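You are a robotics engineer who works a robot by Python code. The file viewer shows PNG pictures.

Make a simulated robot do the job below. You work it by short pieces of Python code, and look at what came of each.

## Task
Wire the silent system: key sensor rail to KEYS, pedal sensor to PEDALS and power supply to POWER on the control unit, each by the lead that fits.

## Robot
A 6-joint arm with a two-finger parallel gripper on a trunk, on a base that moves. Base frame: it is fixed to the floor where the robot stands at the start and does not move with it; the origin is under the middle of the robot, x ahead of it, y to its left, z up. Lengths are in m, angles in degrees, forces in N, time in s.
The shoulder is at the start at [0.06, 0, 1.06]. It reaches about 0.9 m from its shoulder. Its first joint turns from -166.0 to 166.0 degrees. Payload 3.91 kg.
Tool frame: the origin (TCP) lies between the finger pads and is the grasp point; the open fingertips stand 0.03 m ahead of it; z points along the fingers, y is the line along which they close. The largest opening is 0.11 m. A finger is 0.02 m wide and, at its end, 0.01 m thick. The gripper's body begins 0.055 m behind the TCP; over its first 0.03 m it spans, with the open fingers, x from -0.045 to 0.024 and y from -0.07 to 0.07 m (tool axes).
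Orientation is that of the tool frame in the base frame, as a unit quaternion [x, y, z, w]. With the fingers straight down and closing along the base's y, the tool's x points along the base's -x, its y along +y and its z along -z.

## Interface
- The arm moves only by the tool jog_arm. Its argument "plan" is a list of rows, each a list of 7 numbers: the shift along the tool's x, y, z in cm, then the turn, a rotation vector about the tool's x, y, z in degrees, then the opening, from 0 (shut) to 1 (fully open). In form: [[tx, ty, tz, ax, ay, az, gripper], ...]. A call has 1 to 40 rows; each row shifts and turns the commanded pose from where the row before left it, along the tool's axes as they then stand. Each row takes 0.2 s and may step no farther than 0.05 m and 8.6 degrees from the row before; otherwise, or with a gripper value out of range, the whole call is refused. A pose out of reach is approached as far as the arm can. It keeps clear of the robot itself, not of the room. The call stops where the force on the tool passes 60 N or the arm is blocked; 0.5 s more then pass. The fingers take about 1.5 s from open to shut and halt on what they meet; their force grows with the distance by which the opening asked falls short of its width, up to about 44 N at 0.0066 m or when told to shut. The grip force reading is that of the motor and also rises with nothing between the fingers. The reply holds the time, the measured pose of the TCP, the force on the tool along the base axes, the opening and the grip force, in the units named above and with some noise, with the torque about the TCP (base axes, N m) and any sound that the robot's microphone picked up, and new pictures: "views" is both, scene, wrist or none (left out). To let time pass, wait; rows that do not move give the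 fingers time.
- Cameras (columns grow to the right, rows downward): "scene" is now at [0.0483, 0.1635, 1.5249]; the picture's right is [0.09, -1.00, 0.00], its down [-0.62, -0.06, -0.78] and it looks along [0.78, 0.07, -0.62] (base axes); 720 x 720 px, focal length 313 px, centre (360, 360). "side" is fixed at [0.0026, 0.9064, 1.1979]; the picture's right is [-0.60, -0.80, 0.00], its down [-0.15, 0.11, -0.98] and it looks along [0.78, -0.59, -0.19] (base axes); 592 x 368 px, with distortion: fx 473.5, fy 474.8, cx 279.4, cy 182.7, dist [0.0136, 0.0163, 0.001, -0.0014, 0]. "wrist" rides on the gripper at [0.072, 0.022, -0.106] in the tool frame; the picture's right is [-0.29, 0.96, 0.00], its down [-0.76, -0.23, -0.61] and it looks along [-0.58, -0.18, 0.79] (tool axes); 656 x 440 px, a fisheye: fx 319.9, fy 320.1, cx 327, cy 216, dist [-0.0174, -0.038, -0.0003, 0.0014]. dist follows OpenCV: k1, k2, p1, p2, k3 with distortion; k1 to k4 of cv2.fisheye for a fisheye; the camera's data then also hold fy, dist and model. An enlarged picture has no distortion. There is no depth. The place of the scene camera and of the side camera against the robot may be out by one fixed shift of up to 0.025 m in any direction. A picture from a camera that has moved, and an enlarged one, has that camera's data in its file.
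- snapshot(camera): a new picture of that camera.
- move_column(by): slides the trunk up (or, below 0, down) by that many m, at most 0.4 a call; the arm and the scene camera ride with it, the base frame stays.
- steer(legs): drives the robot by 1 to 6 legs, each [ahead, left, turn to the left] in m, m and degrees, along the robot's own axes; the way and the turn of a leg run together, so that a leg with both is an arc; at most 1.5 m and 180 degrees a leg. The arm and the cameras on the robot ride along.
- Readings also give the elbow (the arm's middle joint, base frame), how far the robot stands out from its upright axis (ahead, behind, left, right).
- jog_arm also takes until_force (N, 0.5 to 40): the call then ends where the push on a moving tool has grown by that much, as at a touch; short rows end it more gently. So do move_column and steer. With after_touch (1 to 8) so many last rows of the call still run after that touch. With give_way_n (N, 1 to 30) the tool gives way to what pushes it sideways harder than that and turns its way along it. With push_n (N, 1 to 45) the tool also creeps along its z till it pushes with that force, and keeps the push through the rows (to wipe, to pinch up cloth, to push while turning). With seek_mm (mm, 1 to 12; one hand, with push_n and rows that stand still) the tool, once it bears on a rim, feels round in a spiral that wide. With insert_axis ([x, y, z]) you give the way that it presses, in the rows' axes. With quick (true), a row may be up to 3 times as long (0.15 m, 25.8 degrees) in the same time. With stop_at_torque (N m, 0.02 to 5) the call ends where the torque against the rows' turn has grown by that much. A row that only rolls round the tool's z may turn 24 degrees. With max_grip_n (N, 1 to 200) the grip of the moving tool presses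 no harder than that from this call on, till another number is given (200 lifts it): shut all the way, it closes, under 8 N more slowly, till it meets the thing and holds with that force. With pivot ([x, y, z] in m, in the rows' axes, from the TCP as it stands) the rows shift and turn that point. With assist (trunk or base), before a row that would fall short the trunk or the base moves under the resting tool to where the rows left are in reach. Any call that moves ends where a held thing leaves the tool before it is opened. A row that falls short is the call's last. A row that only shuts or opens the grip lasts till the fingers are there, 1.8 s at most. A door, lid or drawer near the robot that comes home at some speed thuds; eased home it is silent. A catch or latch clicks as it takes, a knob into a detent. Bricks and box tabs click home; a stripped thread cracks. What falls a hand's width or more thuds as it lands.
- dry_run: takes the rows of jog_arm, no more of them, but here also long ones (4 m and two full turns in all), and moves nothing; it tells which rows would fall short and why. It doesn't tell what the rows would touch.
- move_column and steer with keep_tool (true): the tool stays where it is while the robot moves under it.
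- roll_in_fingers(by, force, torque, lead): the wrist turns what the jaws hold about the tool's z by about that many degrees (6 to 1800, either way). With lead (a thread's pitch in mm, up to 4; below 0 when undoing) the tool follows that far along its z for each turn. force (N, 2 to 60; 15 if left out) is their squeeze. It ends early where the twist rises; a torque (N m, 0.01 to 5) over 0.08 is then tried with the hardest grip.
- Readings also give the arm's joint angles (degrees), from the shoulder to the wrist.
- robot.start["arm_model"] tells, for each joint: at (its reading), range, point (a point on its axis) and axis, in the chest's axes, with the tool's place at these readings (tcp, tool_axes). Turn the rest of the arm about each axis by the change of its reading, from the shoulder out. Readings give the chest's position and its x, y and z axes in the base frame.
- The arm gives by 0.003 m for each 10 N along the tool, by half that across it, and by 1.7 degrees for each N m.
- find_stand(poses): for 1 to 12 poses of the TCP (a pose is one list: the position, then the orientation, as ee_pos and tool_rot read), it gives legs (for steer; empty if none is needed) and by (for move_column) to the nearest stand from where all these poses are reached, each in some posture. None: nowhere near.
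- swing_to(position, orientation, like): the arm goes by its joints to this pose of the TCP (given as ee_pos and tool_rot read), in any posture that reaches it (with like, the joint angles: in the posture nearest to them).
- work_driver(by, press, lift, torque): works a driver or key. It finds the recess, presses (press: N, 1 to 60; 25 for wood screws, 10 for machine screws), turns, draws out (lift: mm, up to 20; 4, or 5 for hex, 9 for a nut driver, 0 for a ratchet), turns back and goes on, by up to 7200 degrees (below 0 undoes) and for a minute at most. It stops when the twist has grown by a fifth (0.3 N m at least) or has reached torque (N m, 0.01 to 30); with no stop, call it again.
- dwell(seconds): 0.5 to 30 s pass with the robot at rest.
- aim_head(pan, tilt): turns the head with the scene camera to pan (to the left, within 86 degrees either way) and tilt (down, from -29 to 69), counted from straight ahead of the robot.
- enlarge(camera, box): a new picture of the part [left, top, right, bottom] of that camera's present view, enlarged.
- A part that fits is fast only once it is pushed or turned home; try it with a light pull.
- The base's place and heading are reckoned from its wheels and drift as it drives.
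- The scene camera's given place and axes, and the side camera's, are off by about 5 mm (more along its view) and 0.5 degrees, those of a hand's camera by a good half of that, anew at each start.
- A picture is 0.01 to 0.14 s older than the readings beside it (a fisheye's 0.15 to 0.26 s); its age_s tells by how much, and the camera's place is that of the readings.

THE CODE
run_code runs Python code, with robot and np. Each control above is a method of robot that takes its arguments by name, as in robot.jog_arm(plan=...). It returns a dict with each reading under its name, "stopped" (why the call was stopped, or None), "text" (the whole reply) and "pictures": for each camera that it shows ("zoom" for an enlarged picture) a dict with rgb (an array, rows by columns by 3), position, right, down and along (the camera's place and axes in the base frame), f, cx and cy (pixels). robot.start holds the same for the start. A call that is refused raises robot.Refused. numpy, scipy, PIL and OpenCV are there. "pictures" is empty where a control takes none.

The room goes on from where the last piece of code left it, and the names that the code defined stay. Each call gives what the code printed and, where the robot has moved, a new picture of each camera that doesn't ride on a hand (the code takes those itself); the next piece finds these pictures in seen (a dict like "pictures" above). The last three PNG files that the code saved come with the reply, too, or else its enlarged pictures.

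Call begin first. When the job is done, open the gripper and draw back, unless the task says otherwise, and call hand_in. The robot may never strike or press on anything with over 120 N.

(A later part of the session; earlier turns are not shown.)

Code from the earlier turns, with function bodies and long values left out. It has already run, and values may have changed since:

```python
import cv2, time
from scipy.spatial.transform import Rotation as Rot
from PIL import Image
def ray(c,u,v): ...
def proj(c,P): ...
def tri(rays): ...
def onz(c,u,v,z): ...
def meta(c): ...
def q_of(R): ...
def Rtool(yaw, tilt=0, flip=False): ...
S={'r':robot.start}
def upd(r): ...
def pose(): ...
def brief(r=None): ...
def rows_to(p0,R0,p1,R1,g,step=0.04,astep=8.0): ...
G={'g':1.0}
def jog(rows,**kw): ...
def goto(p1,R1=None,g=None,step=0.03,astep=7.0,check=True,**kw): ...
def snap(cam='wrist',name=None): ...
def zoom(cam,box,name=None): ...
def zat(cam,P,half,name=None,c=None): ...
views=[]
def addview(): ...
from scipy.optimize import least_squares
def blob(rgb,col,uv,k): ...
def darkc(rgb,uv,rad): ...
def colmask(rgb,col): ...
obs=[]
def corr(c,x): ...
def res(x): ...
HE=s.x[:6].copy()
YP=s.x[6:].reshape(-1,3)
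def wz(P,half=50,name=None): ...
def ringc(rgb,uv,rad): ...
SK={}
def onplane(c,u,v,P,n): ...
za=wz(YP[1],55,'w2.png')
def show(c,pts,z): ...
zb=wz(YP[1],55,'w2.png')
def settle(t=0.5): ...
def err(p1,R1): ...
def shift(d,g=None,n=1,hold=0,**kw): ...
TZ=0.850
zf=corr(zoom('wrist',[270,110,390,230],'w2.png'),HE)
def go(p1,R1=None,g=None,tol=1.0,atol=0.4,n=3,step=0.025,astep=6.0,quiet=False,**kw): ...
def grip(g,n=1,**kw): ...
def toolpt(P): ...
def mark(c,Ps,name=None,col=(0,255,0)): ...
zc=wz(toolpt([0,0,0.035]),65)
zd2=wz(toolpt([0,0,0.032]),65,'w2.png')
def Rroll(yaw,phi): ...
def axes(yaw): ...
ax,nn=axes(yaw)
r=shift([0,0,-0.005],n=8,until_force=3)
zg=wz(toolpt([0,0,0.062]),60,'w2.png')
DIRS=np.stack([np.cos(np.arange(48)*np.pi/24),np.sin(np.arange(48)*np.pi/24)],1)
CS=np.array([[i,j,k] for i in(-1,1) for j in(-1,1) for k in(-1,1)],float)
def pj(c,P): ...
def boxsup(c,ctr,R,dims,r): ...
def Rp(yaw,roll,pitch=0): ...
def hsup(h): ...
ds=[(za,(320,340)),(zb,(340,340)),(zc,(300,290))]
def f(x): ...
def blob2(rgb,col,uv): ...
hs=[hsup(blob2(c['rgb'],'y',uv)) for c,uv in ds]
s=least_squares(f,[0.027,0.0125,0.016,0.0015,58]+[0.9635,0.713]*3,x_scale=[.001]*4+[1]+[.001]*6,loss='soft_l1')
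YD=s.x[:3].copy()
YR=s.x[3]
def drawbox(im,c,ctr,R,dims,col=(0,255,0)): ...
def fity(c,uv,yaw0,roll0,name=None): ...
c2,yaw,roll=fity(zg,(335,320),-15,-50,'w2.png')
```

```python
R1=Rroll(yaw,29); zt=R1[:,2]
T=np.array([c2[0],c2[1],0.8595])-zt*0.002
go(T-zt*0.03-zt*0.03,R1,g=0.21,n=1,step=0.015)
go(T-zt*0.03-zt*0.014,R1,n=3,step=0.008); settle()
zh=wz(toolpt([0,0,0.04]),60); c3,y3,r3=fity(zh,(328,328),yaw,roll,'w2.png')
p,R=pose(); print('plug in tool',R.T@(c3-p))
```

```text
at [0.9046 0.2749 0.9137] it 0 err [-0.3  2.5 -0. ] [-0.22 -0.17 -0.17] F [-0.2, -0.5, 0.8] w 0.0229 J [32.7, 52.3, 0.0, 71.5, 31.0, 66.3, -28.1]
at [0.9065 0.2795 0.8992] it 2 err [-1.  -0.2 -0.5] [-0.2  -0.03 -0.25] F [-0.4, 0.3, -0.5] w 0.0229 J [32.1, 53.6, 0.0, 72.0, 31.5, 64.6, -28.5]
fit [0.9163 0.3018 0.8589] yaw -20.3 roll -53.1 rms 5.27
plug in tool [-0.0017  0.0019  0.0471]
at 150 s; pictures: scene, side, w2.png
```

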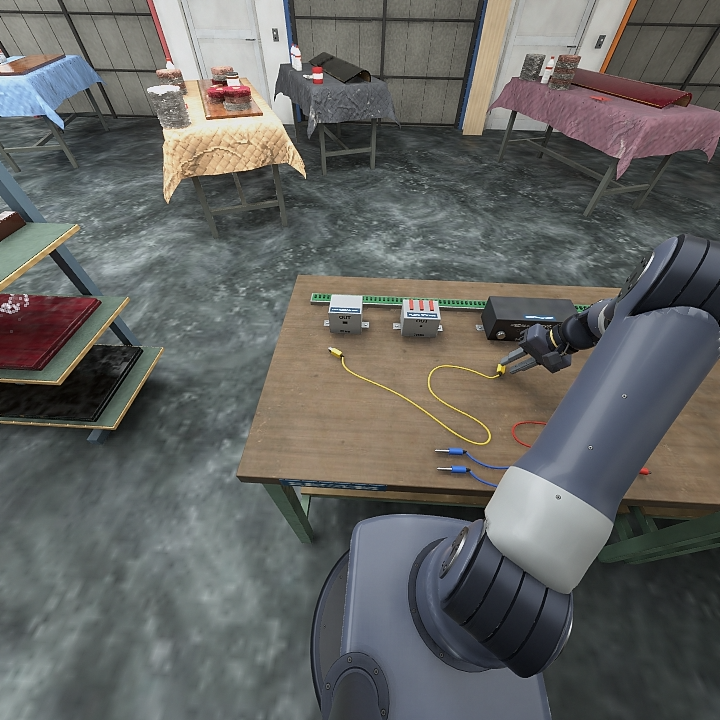

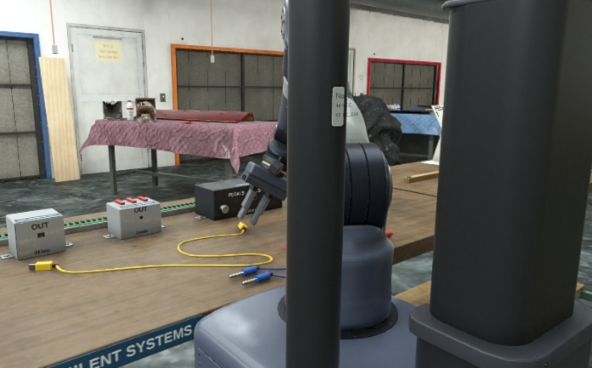

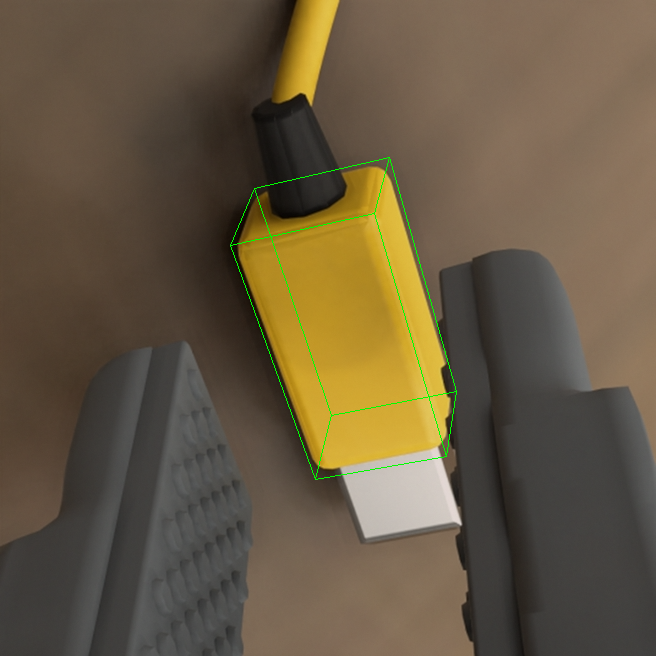

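```python
g=G['g']
jog([[0,0.17,0,0,0,0,g]])
r=jog([[0,0,0.2,0,0,0,g]]*6+[[0,0,0.08,0,0,0,g]]*10,until_force=2.0); p,R=pose(); print(p,r['wrist_force'],'plug in tool',R.T@(c3-p))
r=grip(0.0,max_grip_n=15); r=grip(0.0,n=2)
wz(toolpt([0,0,0.03]),60,'w1.png')
go(pose()[0]+[0,0,0.015],n=1,step=0.005)
go([c3[0],c3[1],0.90],Rtool(yaw,0),n=2,step=0.005,astep=4); settle()
zi=wz(toolpt([0,0,0.03]),60,'w2.png')
zoom('side',[212,200,262,242],'s1.png')
```

```text
STOPPED stopped in row 13: the force on the tool changed by as much as was asked; the commanded pose now lies on the row's line, as far along as the tool got
[0.9095 0.2885 0.887 ] [-0.1, 0.6, -0.3] plug in tool [-0.0018 -0.0006  0.0318]
grip 0.0144 12.4 [-0.6, 0.4, 0.1] [0.9092, 0.2882, 0.8865]
grip 0.0144 12.3 [-0.3, -0.3, 1.0] [0.9092, 0.2882, 0.8865]
at [0.9096 0.2891 0.9032] it 0 err [0.4 0.9 1.7] [0. 0. 0.] F [-1.2, -0.1, -0.7] w 0.0144 J [31.2, 53.1, 0.0, 72.4, 31.8, 64.3, -27.9]
at [0.9171 0.3004 0.8981] it 1 err [ 0.8 -1.4 -1.9] [ 0.11 -0.02  0.3 ] F [-1.1, -0.6, 0.2] w 0.0144 J [18.9, 50.0, 0.0, 73.8, 0.1, 56.2, 0.5]
at 160 s; pictures: scene, side, w1.png, w2.png, s1.png
```

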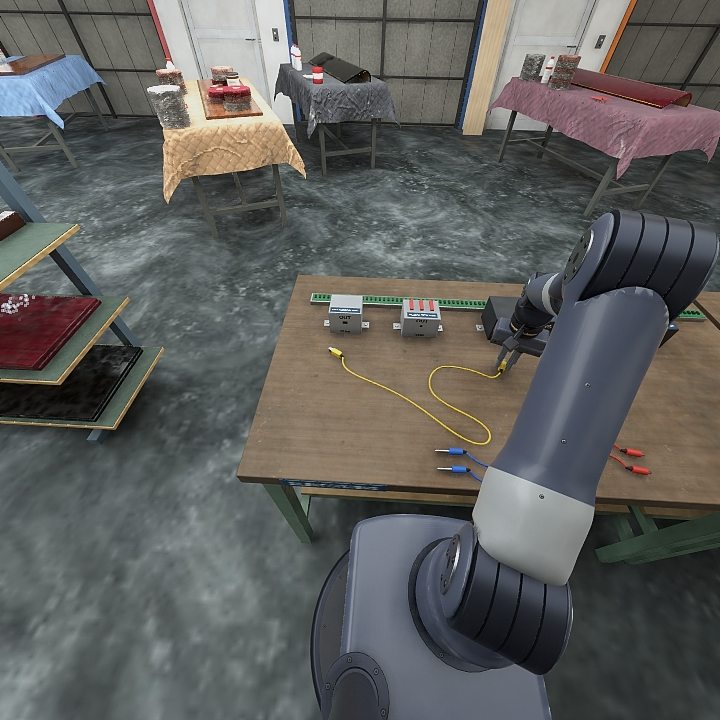

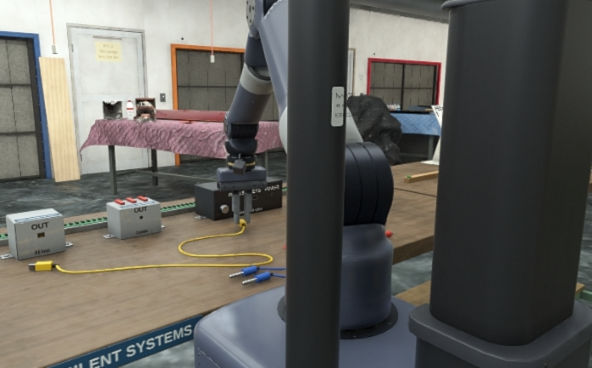

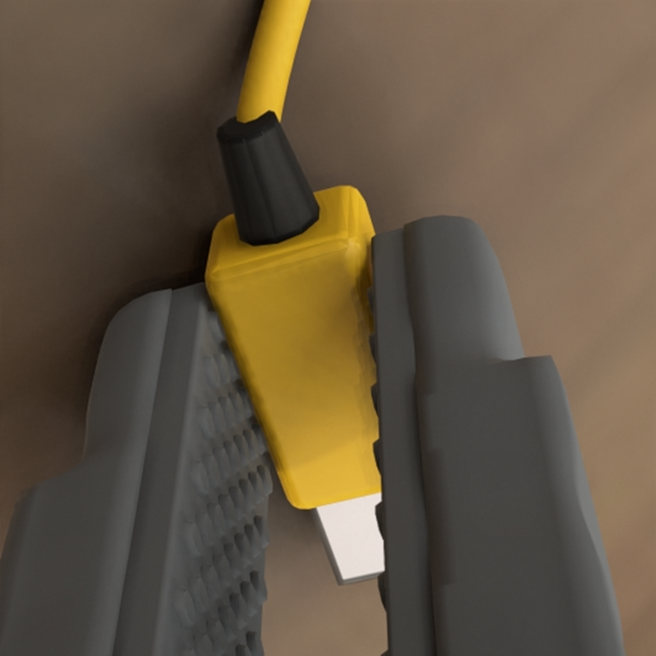

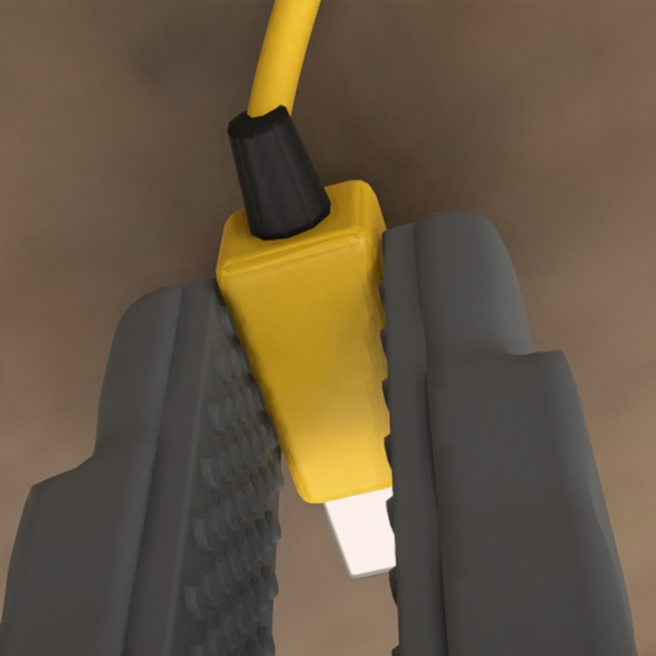

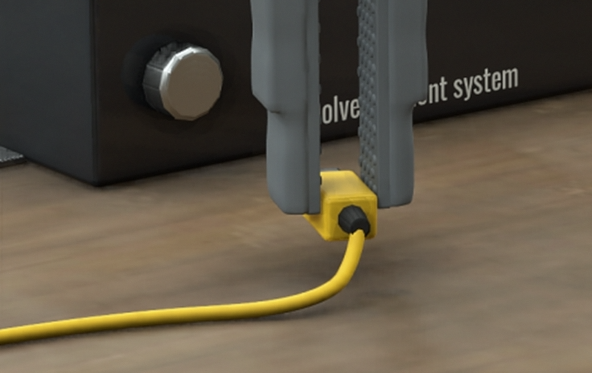

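```python
r=shift([0,0,-0.014],n=14,until_force=2.5); print(r['ee_pos'],r['wrist_force'])
r=grip(0.0,n=3,max_grip_n=3)
dz=0.8808-pose()[0][2]
r=shift([0,0,dz],n=8,hold=2,until_force=14); print(r['ee_pos'],r['wrist_force'],r['grip_width'],r['grasp_force'])
zoom('side',[212,200,262,242],'s0.png')
wz(toolpt([0,0,0.025]),60,'w1.png')
```

```text
STOPPED stopped in row 14: the force on the tool changed by as much as was asked; the commanded pose now lies on the row's line, as far along as the tool got
[0.9161, 0.3026, 0.889] [-0.3, -0.2, 0.0]
grip 0.0145 5.4 [0.2, -1.0, 1.1] [0.9158, 0.3029, 0.8875]
[0.9158, 0.3026, 0.8839] [-1.1, 0.5, 4.1] 0.0151 4.5
at 166 s; pictures: scene, side, s0.png, w1.png
```

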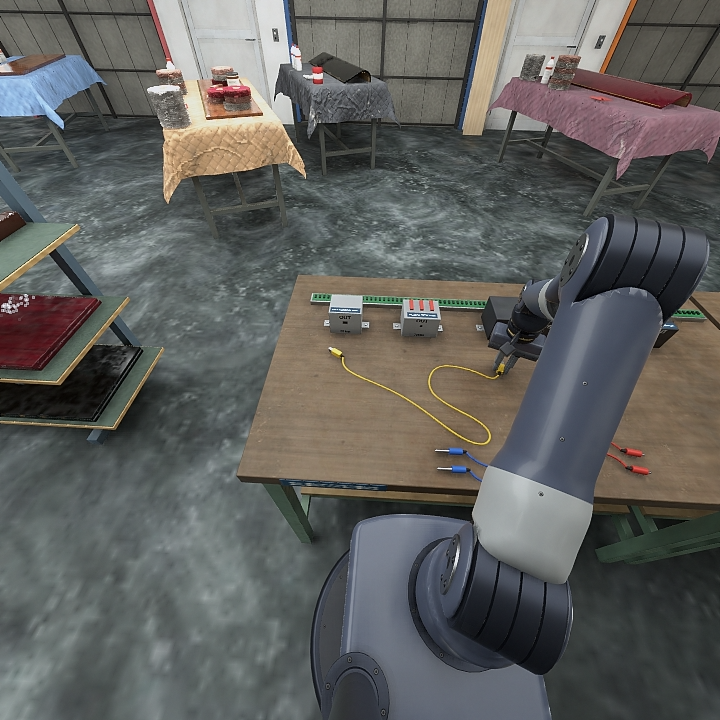

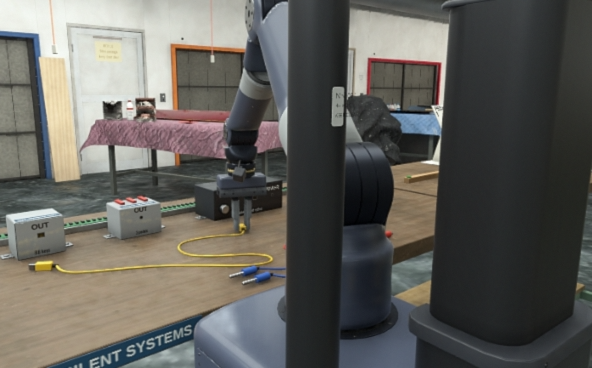

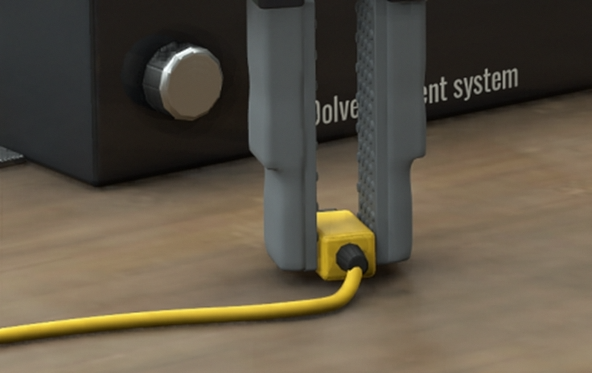

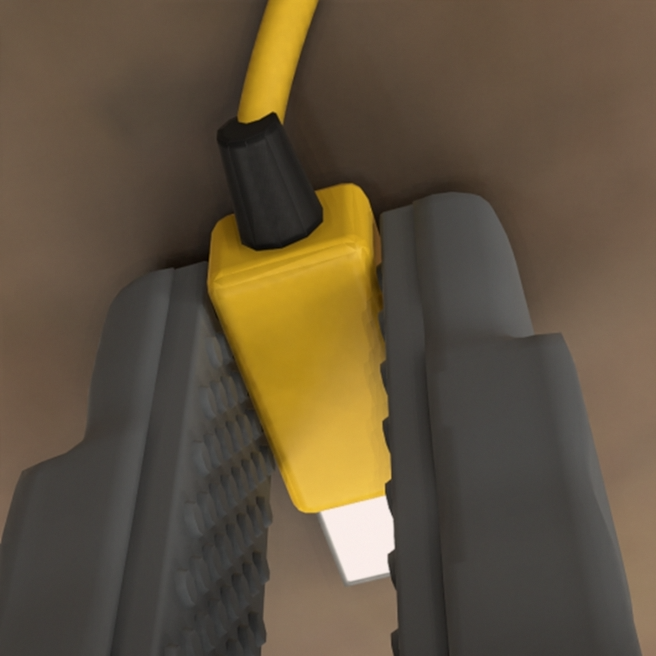

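```python
r=shift([0,0,-0.003],n=4,hold=2,until_force=10); print(r['ee_pos'],r['wrist_force'],r['grip_width'],r['grasp_force'])
r=grip(0.0,n=3,max_grip_n=200); pg,Rg=pose()
go(pg+[0,0,0.035],n=1,step=0.008); settle()
zj=wz(toolpt([0,0,0.025]),60); p,R=pose()
ctr=p+R@np.array([-0.0018,0,pg[2]-TZ-0.0065])
Rpl=np.stack([-R[:,0],R[:,1],-R[:,2]],1)
im=drawbox(zj['rgb'].copy(),zj,ctr,Rpl,[0.028,0.015,0.013]); drawbox(im,zj,ctr+Rpl[:,0]*0.020,Rpl,[0.012,0.012,0.008],(255,0,0))
Image.fromarray(im).save('w1.png'); print(pg,S['r']['grip_width'])
zoom('side',[212,190,262,232],'s0.png')
```

```text
[0.9168, 0.3012, 0.8812] [-0.9, -0.4, 3.8] 0.0146 3.8
grip 0.0138 44.4 [0.3, 0.4, 4.4] [0.9168, 0.3012, 0.8811]
at [0.9191 0.3031 0.9138] it 0 err [ 2.3  1.9 -2.3] [0.04 0.23 0.  ] F [-0.1, 0.5, -0.8] w 0.0138 J [18.8, 48.7, 0.0, 73.4, 0.1, 58.0, 0.6]
[0.9168 0.3012 0.8811] 0.0138
at 170 s; pictures: scene, side, w1.png, s0.png
```

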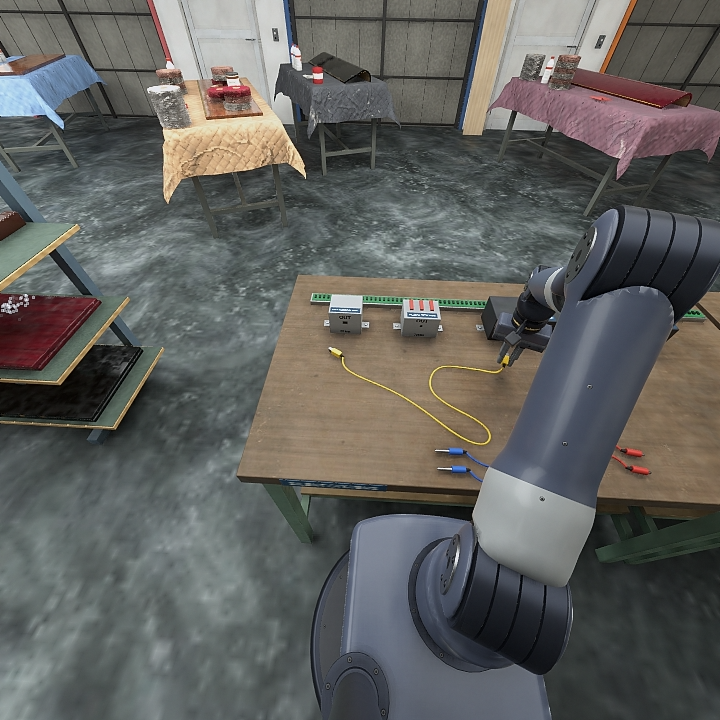

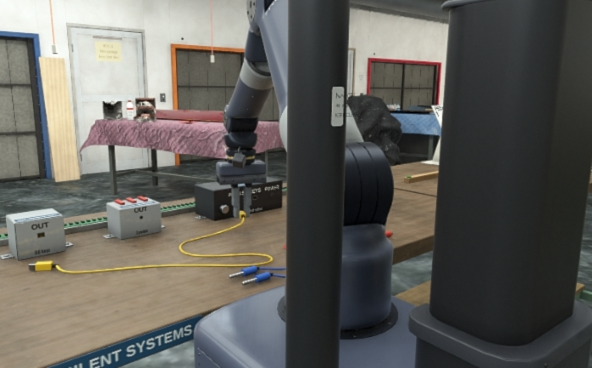

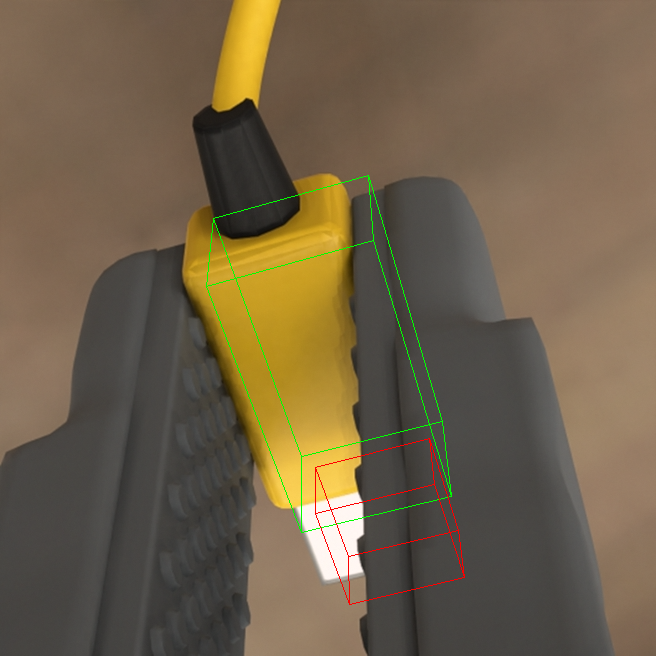

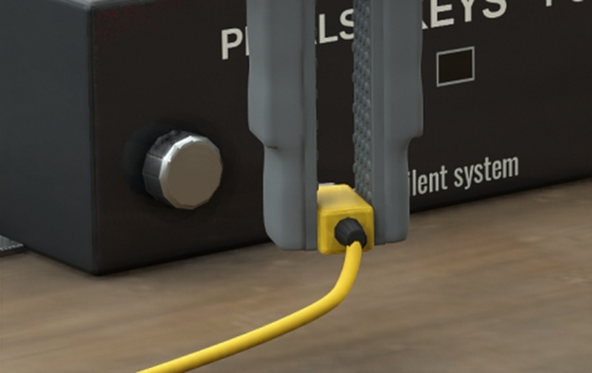

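```python
def camR(c): return np.stack([c['right'],c['down'],c['along']],1)
ms=[];Rs=[]
for v in views:
    c=corr(v['c'],HE); ms.append(v['R'].T@(c['position']-v['p'])); Rs.append(v['R'].T@camR(c))
print(np.array(ms)); MP=np.mean(ms,0); MR=Rot.from_matrix(Rs).mean().as_matrix()
def intool(c):
    d=dict(c); d['position']=MP; d['right'],d['down'],d['along']=MR.T; return d
def tool_of(c):
    R=camR(c)@MR.T; return c['position']-R@MP,R
print(tool_of(zj)[0],pose()[0])
for nm,c,pts in [('zf shut',zf,[(233,257),(293,241)]),('zd2',zd2,[(224,288),(359,246)]),('zi',zi,[(217,279),(384,229)]),('zj',zj,[(185,244),(352,197)])]:
    t=intool(c); P=[onz(t,u,v,0.03) for u,v in pts]; print(nm,P,'mid',(P[0]+P[1])/2)
```

```text
[[ 0.0757  0.0228 -0.1113]
 [ 0.0755  0.0222 -0.1099]
 [ 0.076   0.021  -0.1096]
 [ 0.0745  0.0226 -0.1123]
 [ 0.076   0.0242 -0.109 ]
 [ 0.0761  0.0221 -0.1092]
 [ 0.0755  0.0233 -0.1107]
 [ 0.0751  0.0228 -0.1107]]
[0.9177 0.3015 0.9144] [0.9191 0.3031 0.9138]
zf shut [array([ 0.0106, -0.0032,  0.03  ]), array([0.0105, 0.0026, 0.03  ])] mid [ 0.0105 -0.0003  0.03  ]
zd2 [array([ 0.0103, -0.0074,  0.03  ]), array([0.0108, 0.0071, 0.03  ])] mid [ 0.0105 -0.0001  0.03  ]
zi [array([ 0.0103, -0.0082,  0.03  ]), array([0.0106, 0.0081, 0.03  ])] mid [ 0.0105 -0.      0.03  ]
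zj [array([ 0.0105, -0.0085,  0.03  ]), array([0.0105, 0.0077, 0.03  ])] mid [ 0.0105 -0.0004  0.03  ]
at 170 s; pictures: none, as the robot has not moved
```

```python
def withpose(c,pos,Rm):
    d=dict(c); d['position']=pos; d['right'],d['down'],d['along']=Rm.T; return d
for wgt in (0,0.25,0.5,0.75,1):
  for wr in (0,1):
    def res(x):
        cs=[]
        for v in views:
            c=corr(v['z'],HE)
            c=withpose(c,(1-wgt)*c['position']+wgt*(v['p']+v['R']@MP),v['R']@MR if wr else camR(c))
            cs.append(corr(c,x[:6]))
        P=x[6:].reshape(-1,3)
        return np.concatenate([pj(cs[i],P[j])[0][0]-m for i,j,m in obs]+[x[:3]/0.003*0.5,x[3:6]/0.005*0.5])
    s=least_squares(res,np.r_[np.zeros(6),YP.ravel()],x_scale=0.001); print(wgt,wr,s.fun.std().round(2),(s.x[:3]*1000).round(1),np.degrees(s.x[3:6]).round(2),s.x[6:].reshape(-1,3)[2])
t=intool(zj)
# plug's top face corners and the metal's top front-left corner, in tool axes
zt_=pg[2]-TZ-0.013
print([onz(t,u,v,zt_) for u,v in [(184,278),(347,232),(277,509)]], onz(t,326,582,zt_+0.0025),onz(t,296,507,zt_+0.0025))
```

```text
0 0 1.04 [-0.3  0.  -0.1] [-0.    0.06  0.02] [1.0108 0.7209 0.8938]
0 1 1.2 [ 0.3 -0.9 -1. ] [-0.07  0.   -0.37] [1.0117 0.7213 0.8919]
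0.25 0 0.85 [-0.9  0.1  0.6] [-0.02  0.13  0.01] [1.0105 0.7206 0.8944]
0.25 1 1.04 [-0.3 -0.8 -0.3] [-0.09  0.07 -0.38] [1.0114 0.721  0.8924]
0.5 0 0.73 [-1.4  0.2  1.2] [-0.03  0.2   0.01] [1.0102 0.7203 0.8948]
0.5 1 0.92 [-0.8 -0.7  0.4] [-0.1   0.14 -0.38] [1.0111 0.7207 0.8929]
0.75 0 0.69 [-1.9  0.3  1.8] [-0.04  0.27  0.  ] [1.0099 0.72   0.8953]
0.75 1 0.88 [-1.3 -0.6  0.9] [-0.11  0.21 -0.39] [1.0108 0.7203 0.8933]
1 0 0.76 [-2.4  0.4  2.3] [-0.05  0.33 -0.01] [1.0096 0.7197 0.8957]
1 1 0.92 [-1.8 -0.5  1.4] [-0.12  0.27 -0.4 ] [1.0105 0.72   0.8937]
[array([ 0.013 , -0.007 ,  0.0181]), array([0.0131, 0.0077, 0.0181]), array([-0.0128, -0.0067,  0.0181])] [-0.0246 -0.0053  0.0206] [-0.0148 -0.0054  0.0206]
at 170 s; pictures: none, as the robot has not moved
```

```python
YAW=1.7; AX,NN=axes(YAW); RI=Rtool(YAW,0)
tip=np.array([-0.026,0.0002,0.0246])
def tcp_for(sock,gap,tip,R=None): R=RI if R is None else R; return sock-AX*gap-R@tip
sock=SK['KEYS'].copy(); sock[2]=0.8947
go(tcp_for(sock,0.05,tip)+[0,0,0.01],RI,n=1,step=0.015)
go(tcp_for(sock,0.022,tip),RI,n=2,step=0.01); settle()
def rect(s,w=0.0146,h=0.0101): return [s+NN*w/2*i+np.array([0,0,h/2*j]) for i in(-1,1) for j in(-1,1)]
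zk=wz(toolpt([-0.025,0,0.025]),60); mark(zk,rect(sock),'w1.png')
go(tcp_for(sock,0.008,tip),RI,n=3,step=0.005,tol=0.8); settle()
zk2=wz(toolpt([-0.02,0,0.025]),60); mark(zk2,rect(sock),'w2.png')
zoom('side',[230,175,280,215],'s0.png')
```

```text
at [0.952  0.1811 0.9318] it 0 err [-2.1 -1.2  2.5] [-0.23 -0.   -0.44] F [-0.1, 0.7, 0.7] w 0.0138 J [28.7, 58.4, 0.0, 50.9, -0.2, 70.6, -29.9]
at [0.9818 0.182  0.9184] it 1 err [-0.3 -1.1 -0.9] [-0.11 -0.23  0.02] F [0.1, -0.2, -0.5] w 0.0138 J [27.1, 63.6, 0.0, 43.0, 0.1, 73.0, -29.0]
at [0.9953 0.1849 0.9181] it 2 err [-0.8  1.3 -1.2] [-0.23 -0.12  0.13] F [0.1, 0.6, -0.1] w 0.0138 J [26.4, 66.2, 0.0, 37.7, 0.0, 75.9, -28.3]
at 179 s; pictures: scene, side, w1.png, w2.png, s0.png
```

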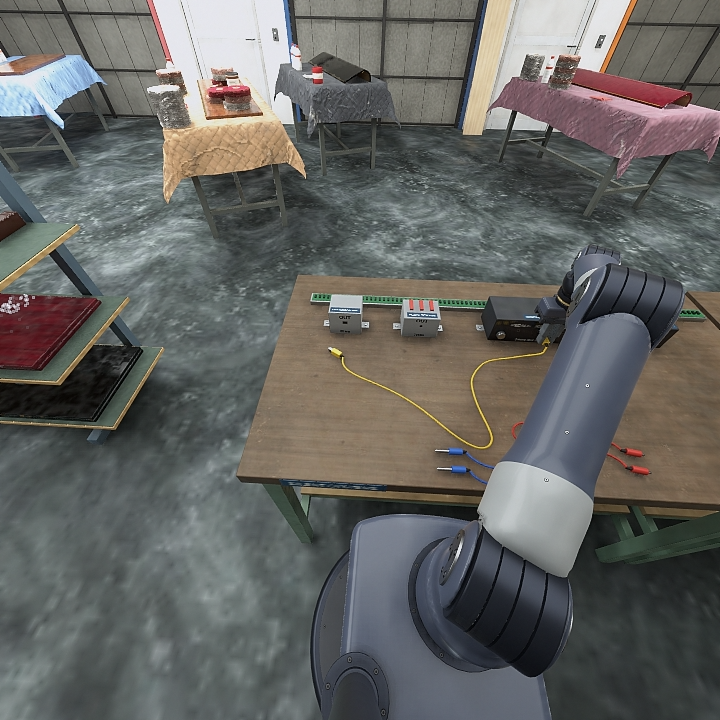

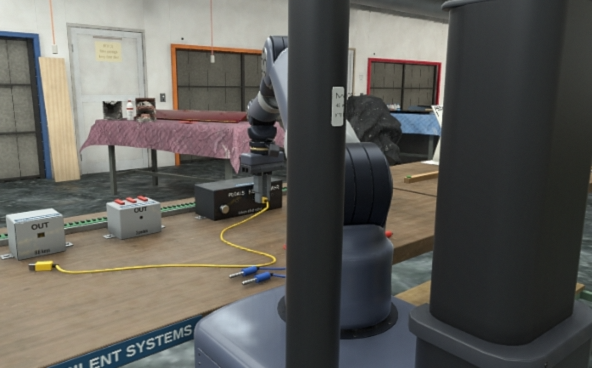

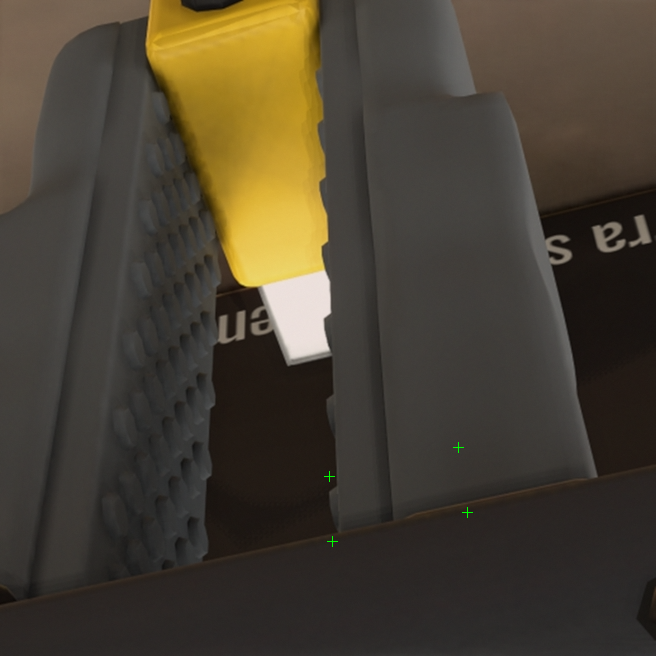

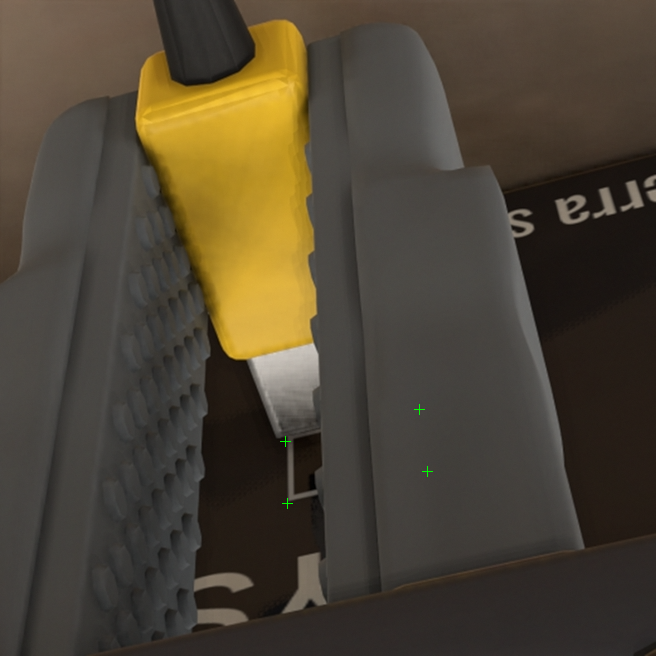

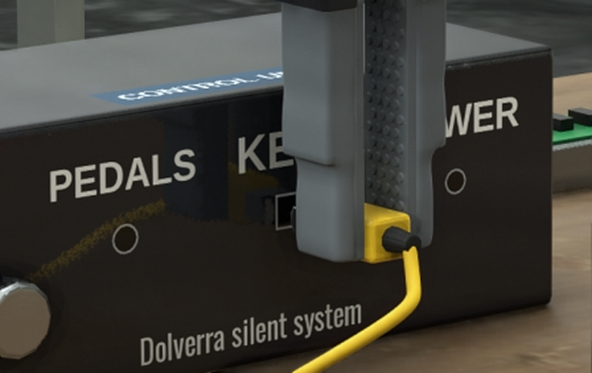

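```python
pc,Rc=tool_of(zk2); print('tool by camera',pc,'reading',pose()[0])
cor=onplane(zk2,290.5,498,sock,AX); sm=cor+NN*0.0073-np.array([0,0,0.00505]); print('socket seen',sm)
d=sm-(pc+Rc@tip); print('socket - tip',d@AX,d@NN,d[2])
shift(NN*(d@NN)+np.array([0,0,d[2]]),hold=1)
log=[]
for i in range(8):
    r=shift(AX*0.002,n=2,hold=2,until_force=5); p,R=pose(); e=p+R@tip-sock
    print((np.array([e@AX,e@NN,e[2]])*1000).round(1),r.get('mean force',r['wrist_force']),r['stopped'] and 'stop')
    if r['stopped'] or np.linalg.norm(r['wrist_force'])>4: break
zk3=wz(toolpt([-0.015,0,0.025]),50,'w2.png')
zoom('side',[230,175,280,215],'s0.png')
```

```text
tool by camera [0.9974 0.1835 0.9195] reading [0.9952 0.1846 0.9179]
socket seen [1.0301 0.1852 0.8941]
socket - tip 0.006691686967572945 0.00044804442202731076 -0.0009119207757044556
[-5.1  0.5 -0.7] [0.11, 0.11, -0.26] None
[-2.7  1.2 -0.3] [0.31, -0.11, -0.1] None
[-0.7  2.5 -1.5] [-0.43, -0.15, -0.17] None
STOPPED stopped in row 3: the force on the tool changed by as much as was asked; the commanded pose now lies on the row's line, as far along as the tool got
[-0.3  1.3  1. ] [-0.3, 0.7, 1.1] stop
at 183 s; pictures: scene, side, w2.png, s0.png
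```

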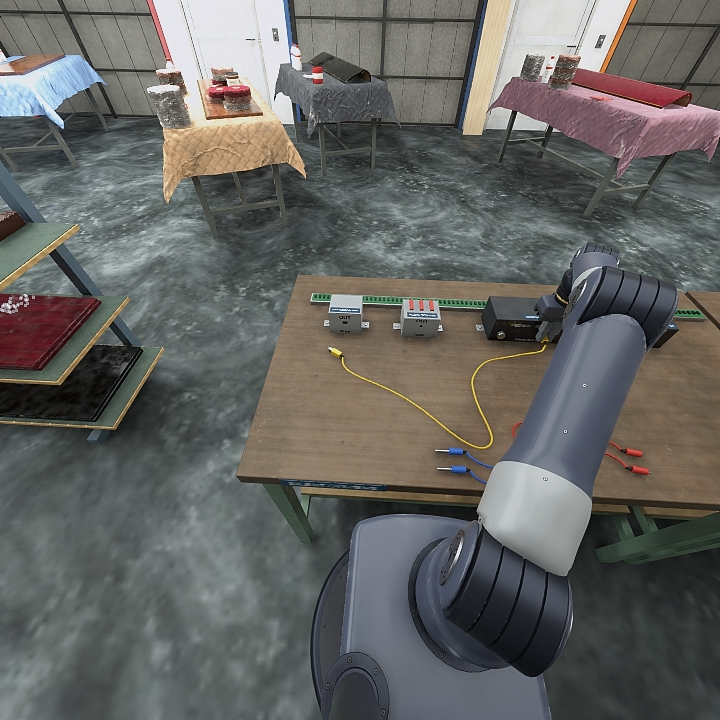

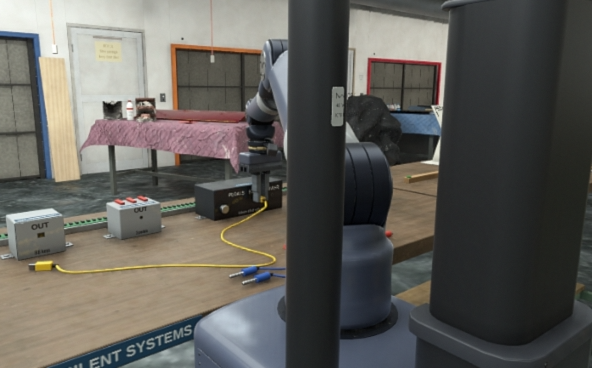

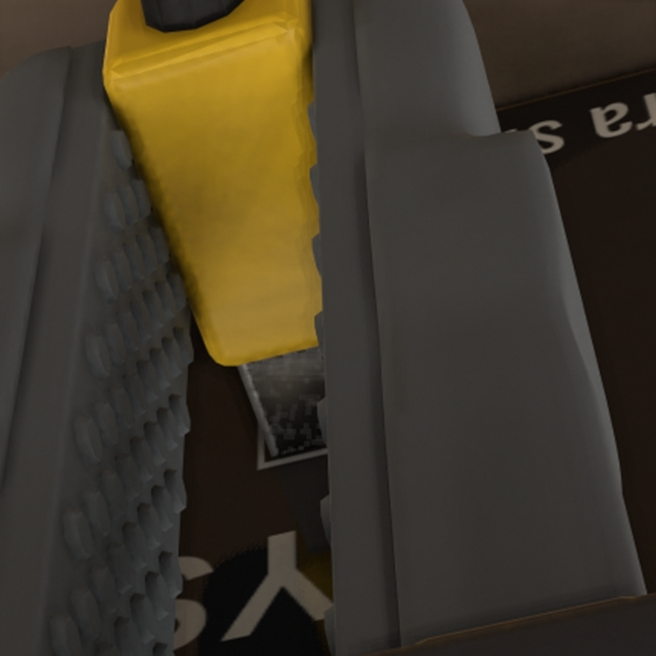

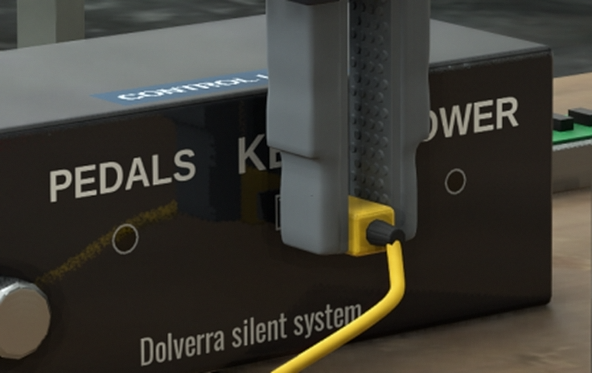

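```python
def rel(sock,tip):
    p,R=pose(); e=p+R@tip-sock; return (np.array([e@AX,e@NN,e[2]])*1000).round(1)
r=jog([[0,0,0,0,0,0,0.0]]*5,push_n=15,seek_mm=3,insert_axis=[-1,0,0]); print(r['text']); print(rel(sock,tip))
zk3=wz(toolpt([-0.015,0,0.025]),50,'w2.png')
zoom('side',[230,175,280,215],'s0.png')
```

```text
STOPPED stopped in row 5: it sank and bears again, or is held from two sides; the commanded pose is now the measured one
time_s: 187.3
ee_pos: [1.0158, 0.1846, 0.9211]
tool_rot: [-0.017, 0.999, 0.0, -0.045]
wrist_force: [-3.9, 0.3, 2.9]
mean force: [-7.79, 0.25, 2.09]
wrist_torque: [0.0, -0.02, 0.02]
grip_width: 0.0138
grasp_force: 44.0
joint angles: [25.0, 74.3, 0.0, 21.0, -2.2, 89.3, -26.7]
elbow: [0.7308, 0.3247, 1.1864]
joints allow a turn about the tool's z of: [190.0, -140.0]
the tool went since the first touch: [0.0105, 0.0003, 0.0019]
trunk travel left (down, up): [-0.5, 0.09]
robot x, y, heading: [0.3604, 0.4708, 0.1]
stands out: [0.726, 0.296, 0.296, 0.342]
chest position: [0.3621, 0.4703, 1.0601]
chest axes: [[1.0, 0.0006, -0.0008], [-0.0006, 1.0, 0.0002], [0.0008, -0.0002, 1.0]]
head pan, tilt: [4.9, 50.0]
heard: snap
stopped in row 5: it sank and bears again, or is held from two sides; the commanded pose is now the measured one
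[ 9.4  0.6 -0.4]
at 187 s; pictures: scene, side, w2.png, s0.png
```

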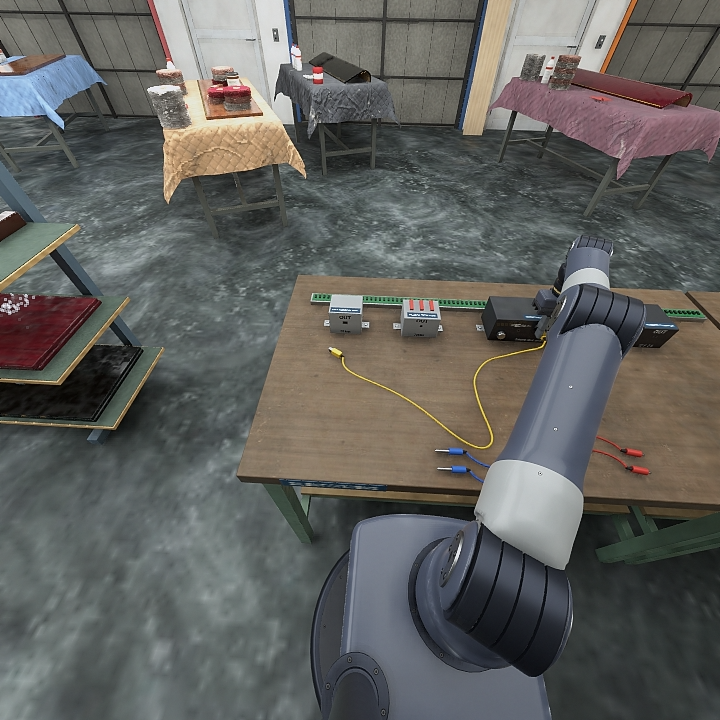

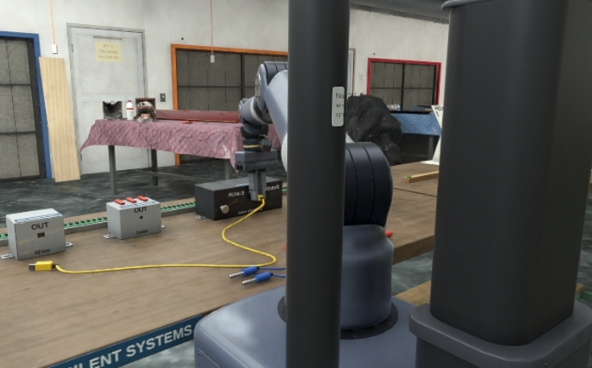

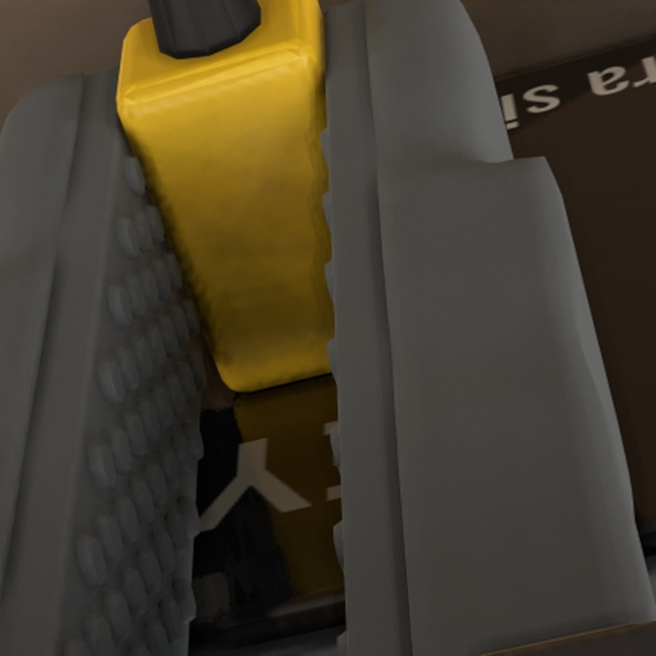

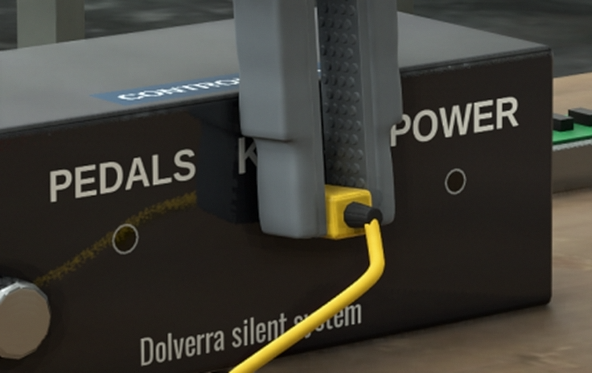

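```python
def pulltest(sock,tip,F=3.0,n=10,step=0.0004):
    for i in range(n):
        r=shift(-AX*step,hold=3); f=np.array(r['mean force']); print(rel(sock,tip),f,r.get('heard'))
        if f@AX>F: return True
    return False
print(pulltest(sock,tip))
wz(toolpt([-0.015,0,0.025]),50,'w1.png')
```

```text
[ 9.4  0.5 -0.3] [-0.77  1.47  2.44] None
[ 9.5  0.6 -0.3] [-0.16  2.28  2.53] None
[ 9.5  0.6 -0.3] [-0.65  2.02  2.52] None
[ 9.5  0.5 -0.4] [-0.31  2.27  2.67] None
[ 9.5  0.6 -0.4] [2.55 1.63 0.56] None
[ 9.4  0.6 -0.3] [2.49 1.7  0.4 ] None
[ 9.4  0.5 -0.3] [ 2.67 -0.01  0.28] None
[ 9.4  0.5 -0.4] [ 5.69 -0.39 -0.61] None
True
at 195 s; pictures: scene, side, w1.png
```

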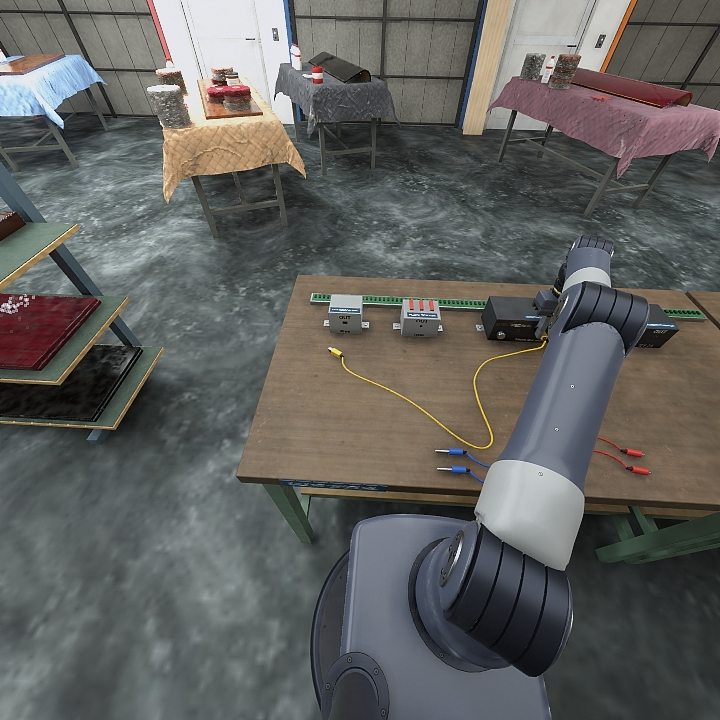

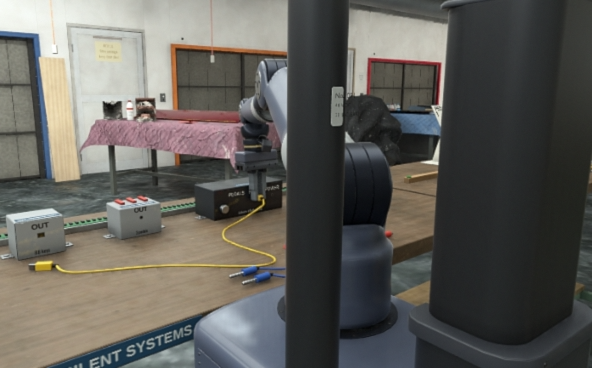

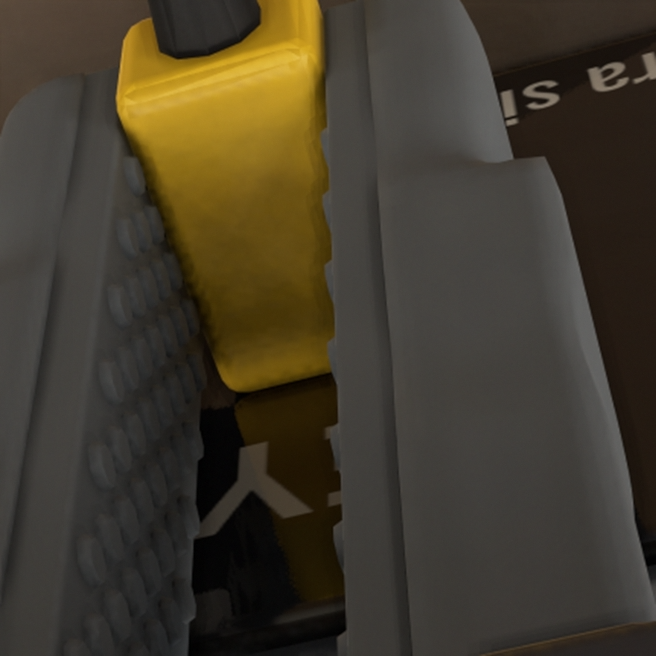

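```python
shift(AX*0.0012,hold=1); r=grip(0.25,n=3)
go(pose()[0]-AX*0.008+[0,0,0.03],n=1,step=0.006)
go([0.975,0.185,0.965],Rtool(YAW,0),g=0.5,n=1,step=0.01); settle()
zl=wz(sock-AX*0.012,50,'w1.png')
zoom('side',[230,175,280,215],'s0.png')
```

```text
grip 0.0277 0.0 [0.1, -0.2, -0.2] [1.0154, 0.1845, 0.9212]
at [1.0069 0.1837 0.9515] it 0 err [-0.5 -0.6  0.3] [ 0.11  0.35 -0.  ] F [0.2, -0.6, -0.5] w 0.0277 J [25.3, 70.5, 0.0, 23.4, -2.2, 90.7, -27.1]
at [0.9763 0.187  0.9646] it 0 err [ 1.3  2.  -0.4] [-0.46  0.22  0.25] F [0.4, -0.3, -0.5] w 0.0547 J [27.0, 59.3, 0.0, 42.9, -0.5, 77.7, -28.7]
at 200 s; pictures: scene, side, w1.png, s0.png
```

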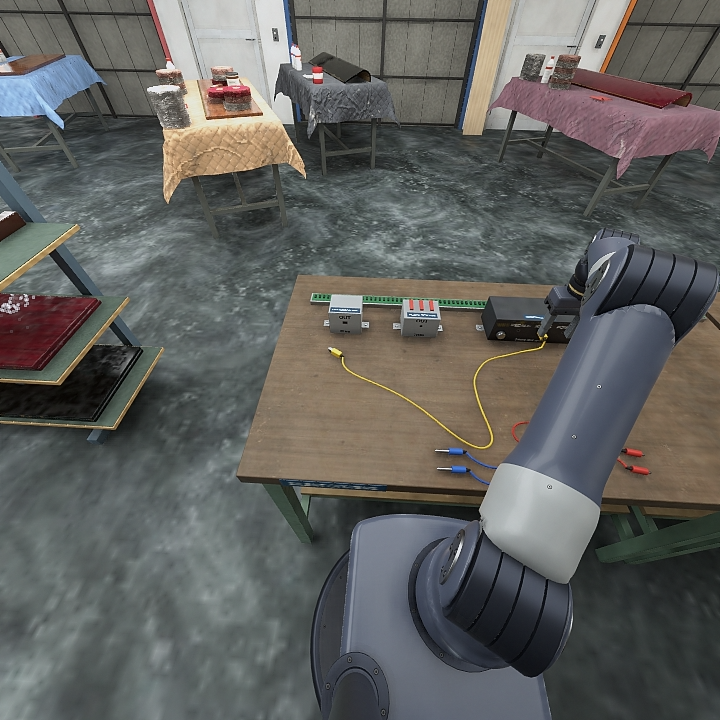

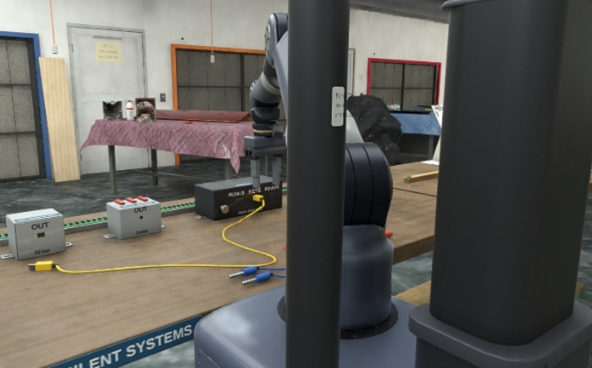

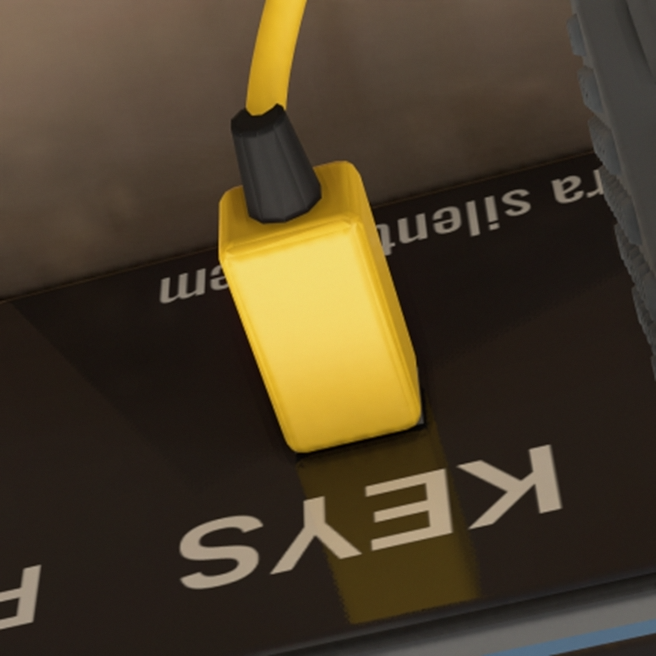

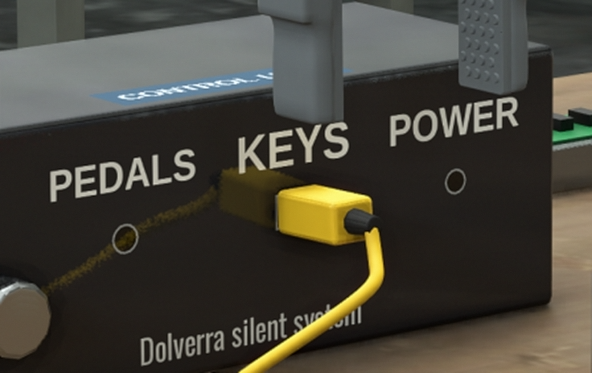

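```python
YD=np.array([0.028,0.013,0.015]); YR=0.0018
go([0.92,0.25,1.02],Rtool(0,0),g=0.4,n=1)
go([0.925,0.72,1.0],Rtool(58,0),n=1)
go([0.9286,0.7355,0.925],Rtool(58,0),n=2); settle()
zg=wz([0.9286,0.7345,0.858],60); c1,yaw,roll=fity(zg,(328,340),58,0,'w2.png')
zoom('side',[10,235,110,300],'s0.png')
```

```text
at [0.9159 0.2496 1.0207] it 0 err [-4.1 -0.4  0.7] [ 0.   -0.34 -0.34] F [0.4, -0.1, 0.0] w 0.0436 J [24.2, 42.7, 0.0, 63.4, 0.3, 73.7, -24.0]
at [0.9269 0.7202 1.0036] it 0 err [1.9 0.2 3.6] [ 0.09  0.31 -0.26] F [-0.8, -0.1, -0.9] w 0.0436 J [-26.2, 47.6, 0.0, 58.0, 0.2, 74.6, -31.6]
at [0.9284 0.7347 0.9232] it 1 err [-0.2 -0.8 -1.8] [-0.1  -0.06  0.25] F [-0.9, -0.1, -0.3] w 0.0436 J [-27.6, 54.2, 0.0, 60.6, 0.0, 65.2, -30.6]
fit [0.9294 0.7339 0.8575] yaw 59.6 roll 0.0 rms 0.46
at 209 s; pictures: scene, side, w2.png, s0.png
```

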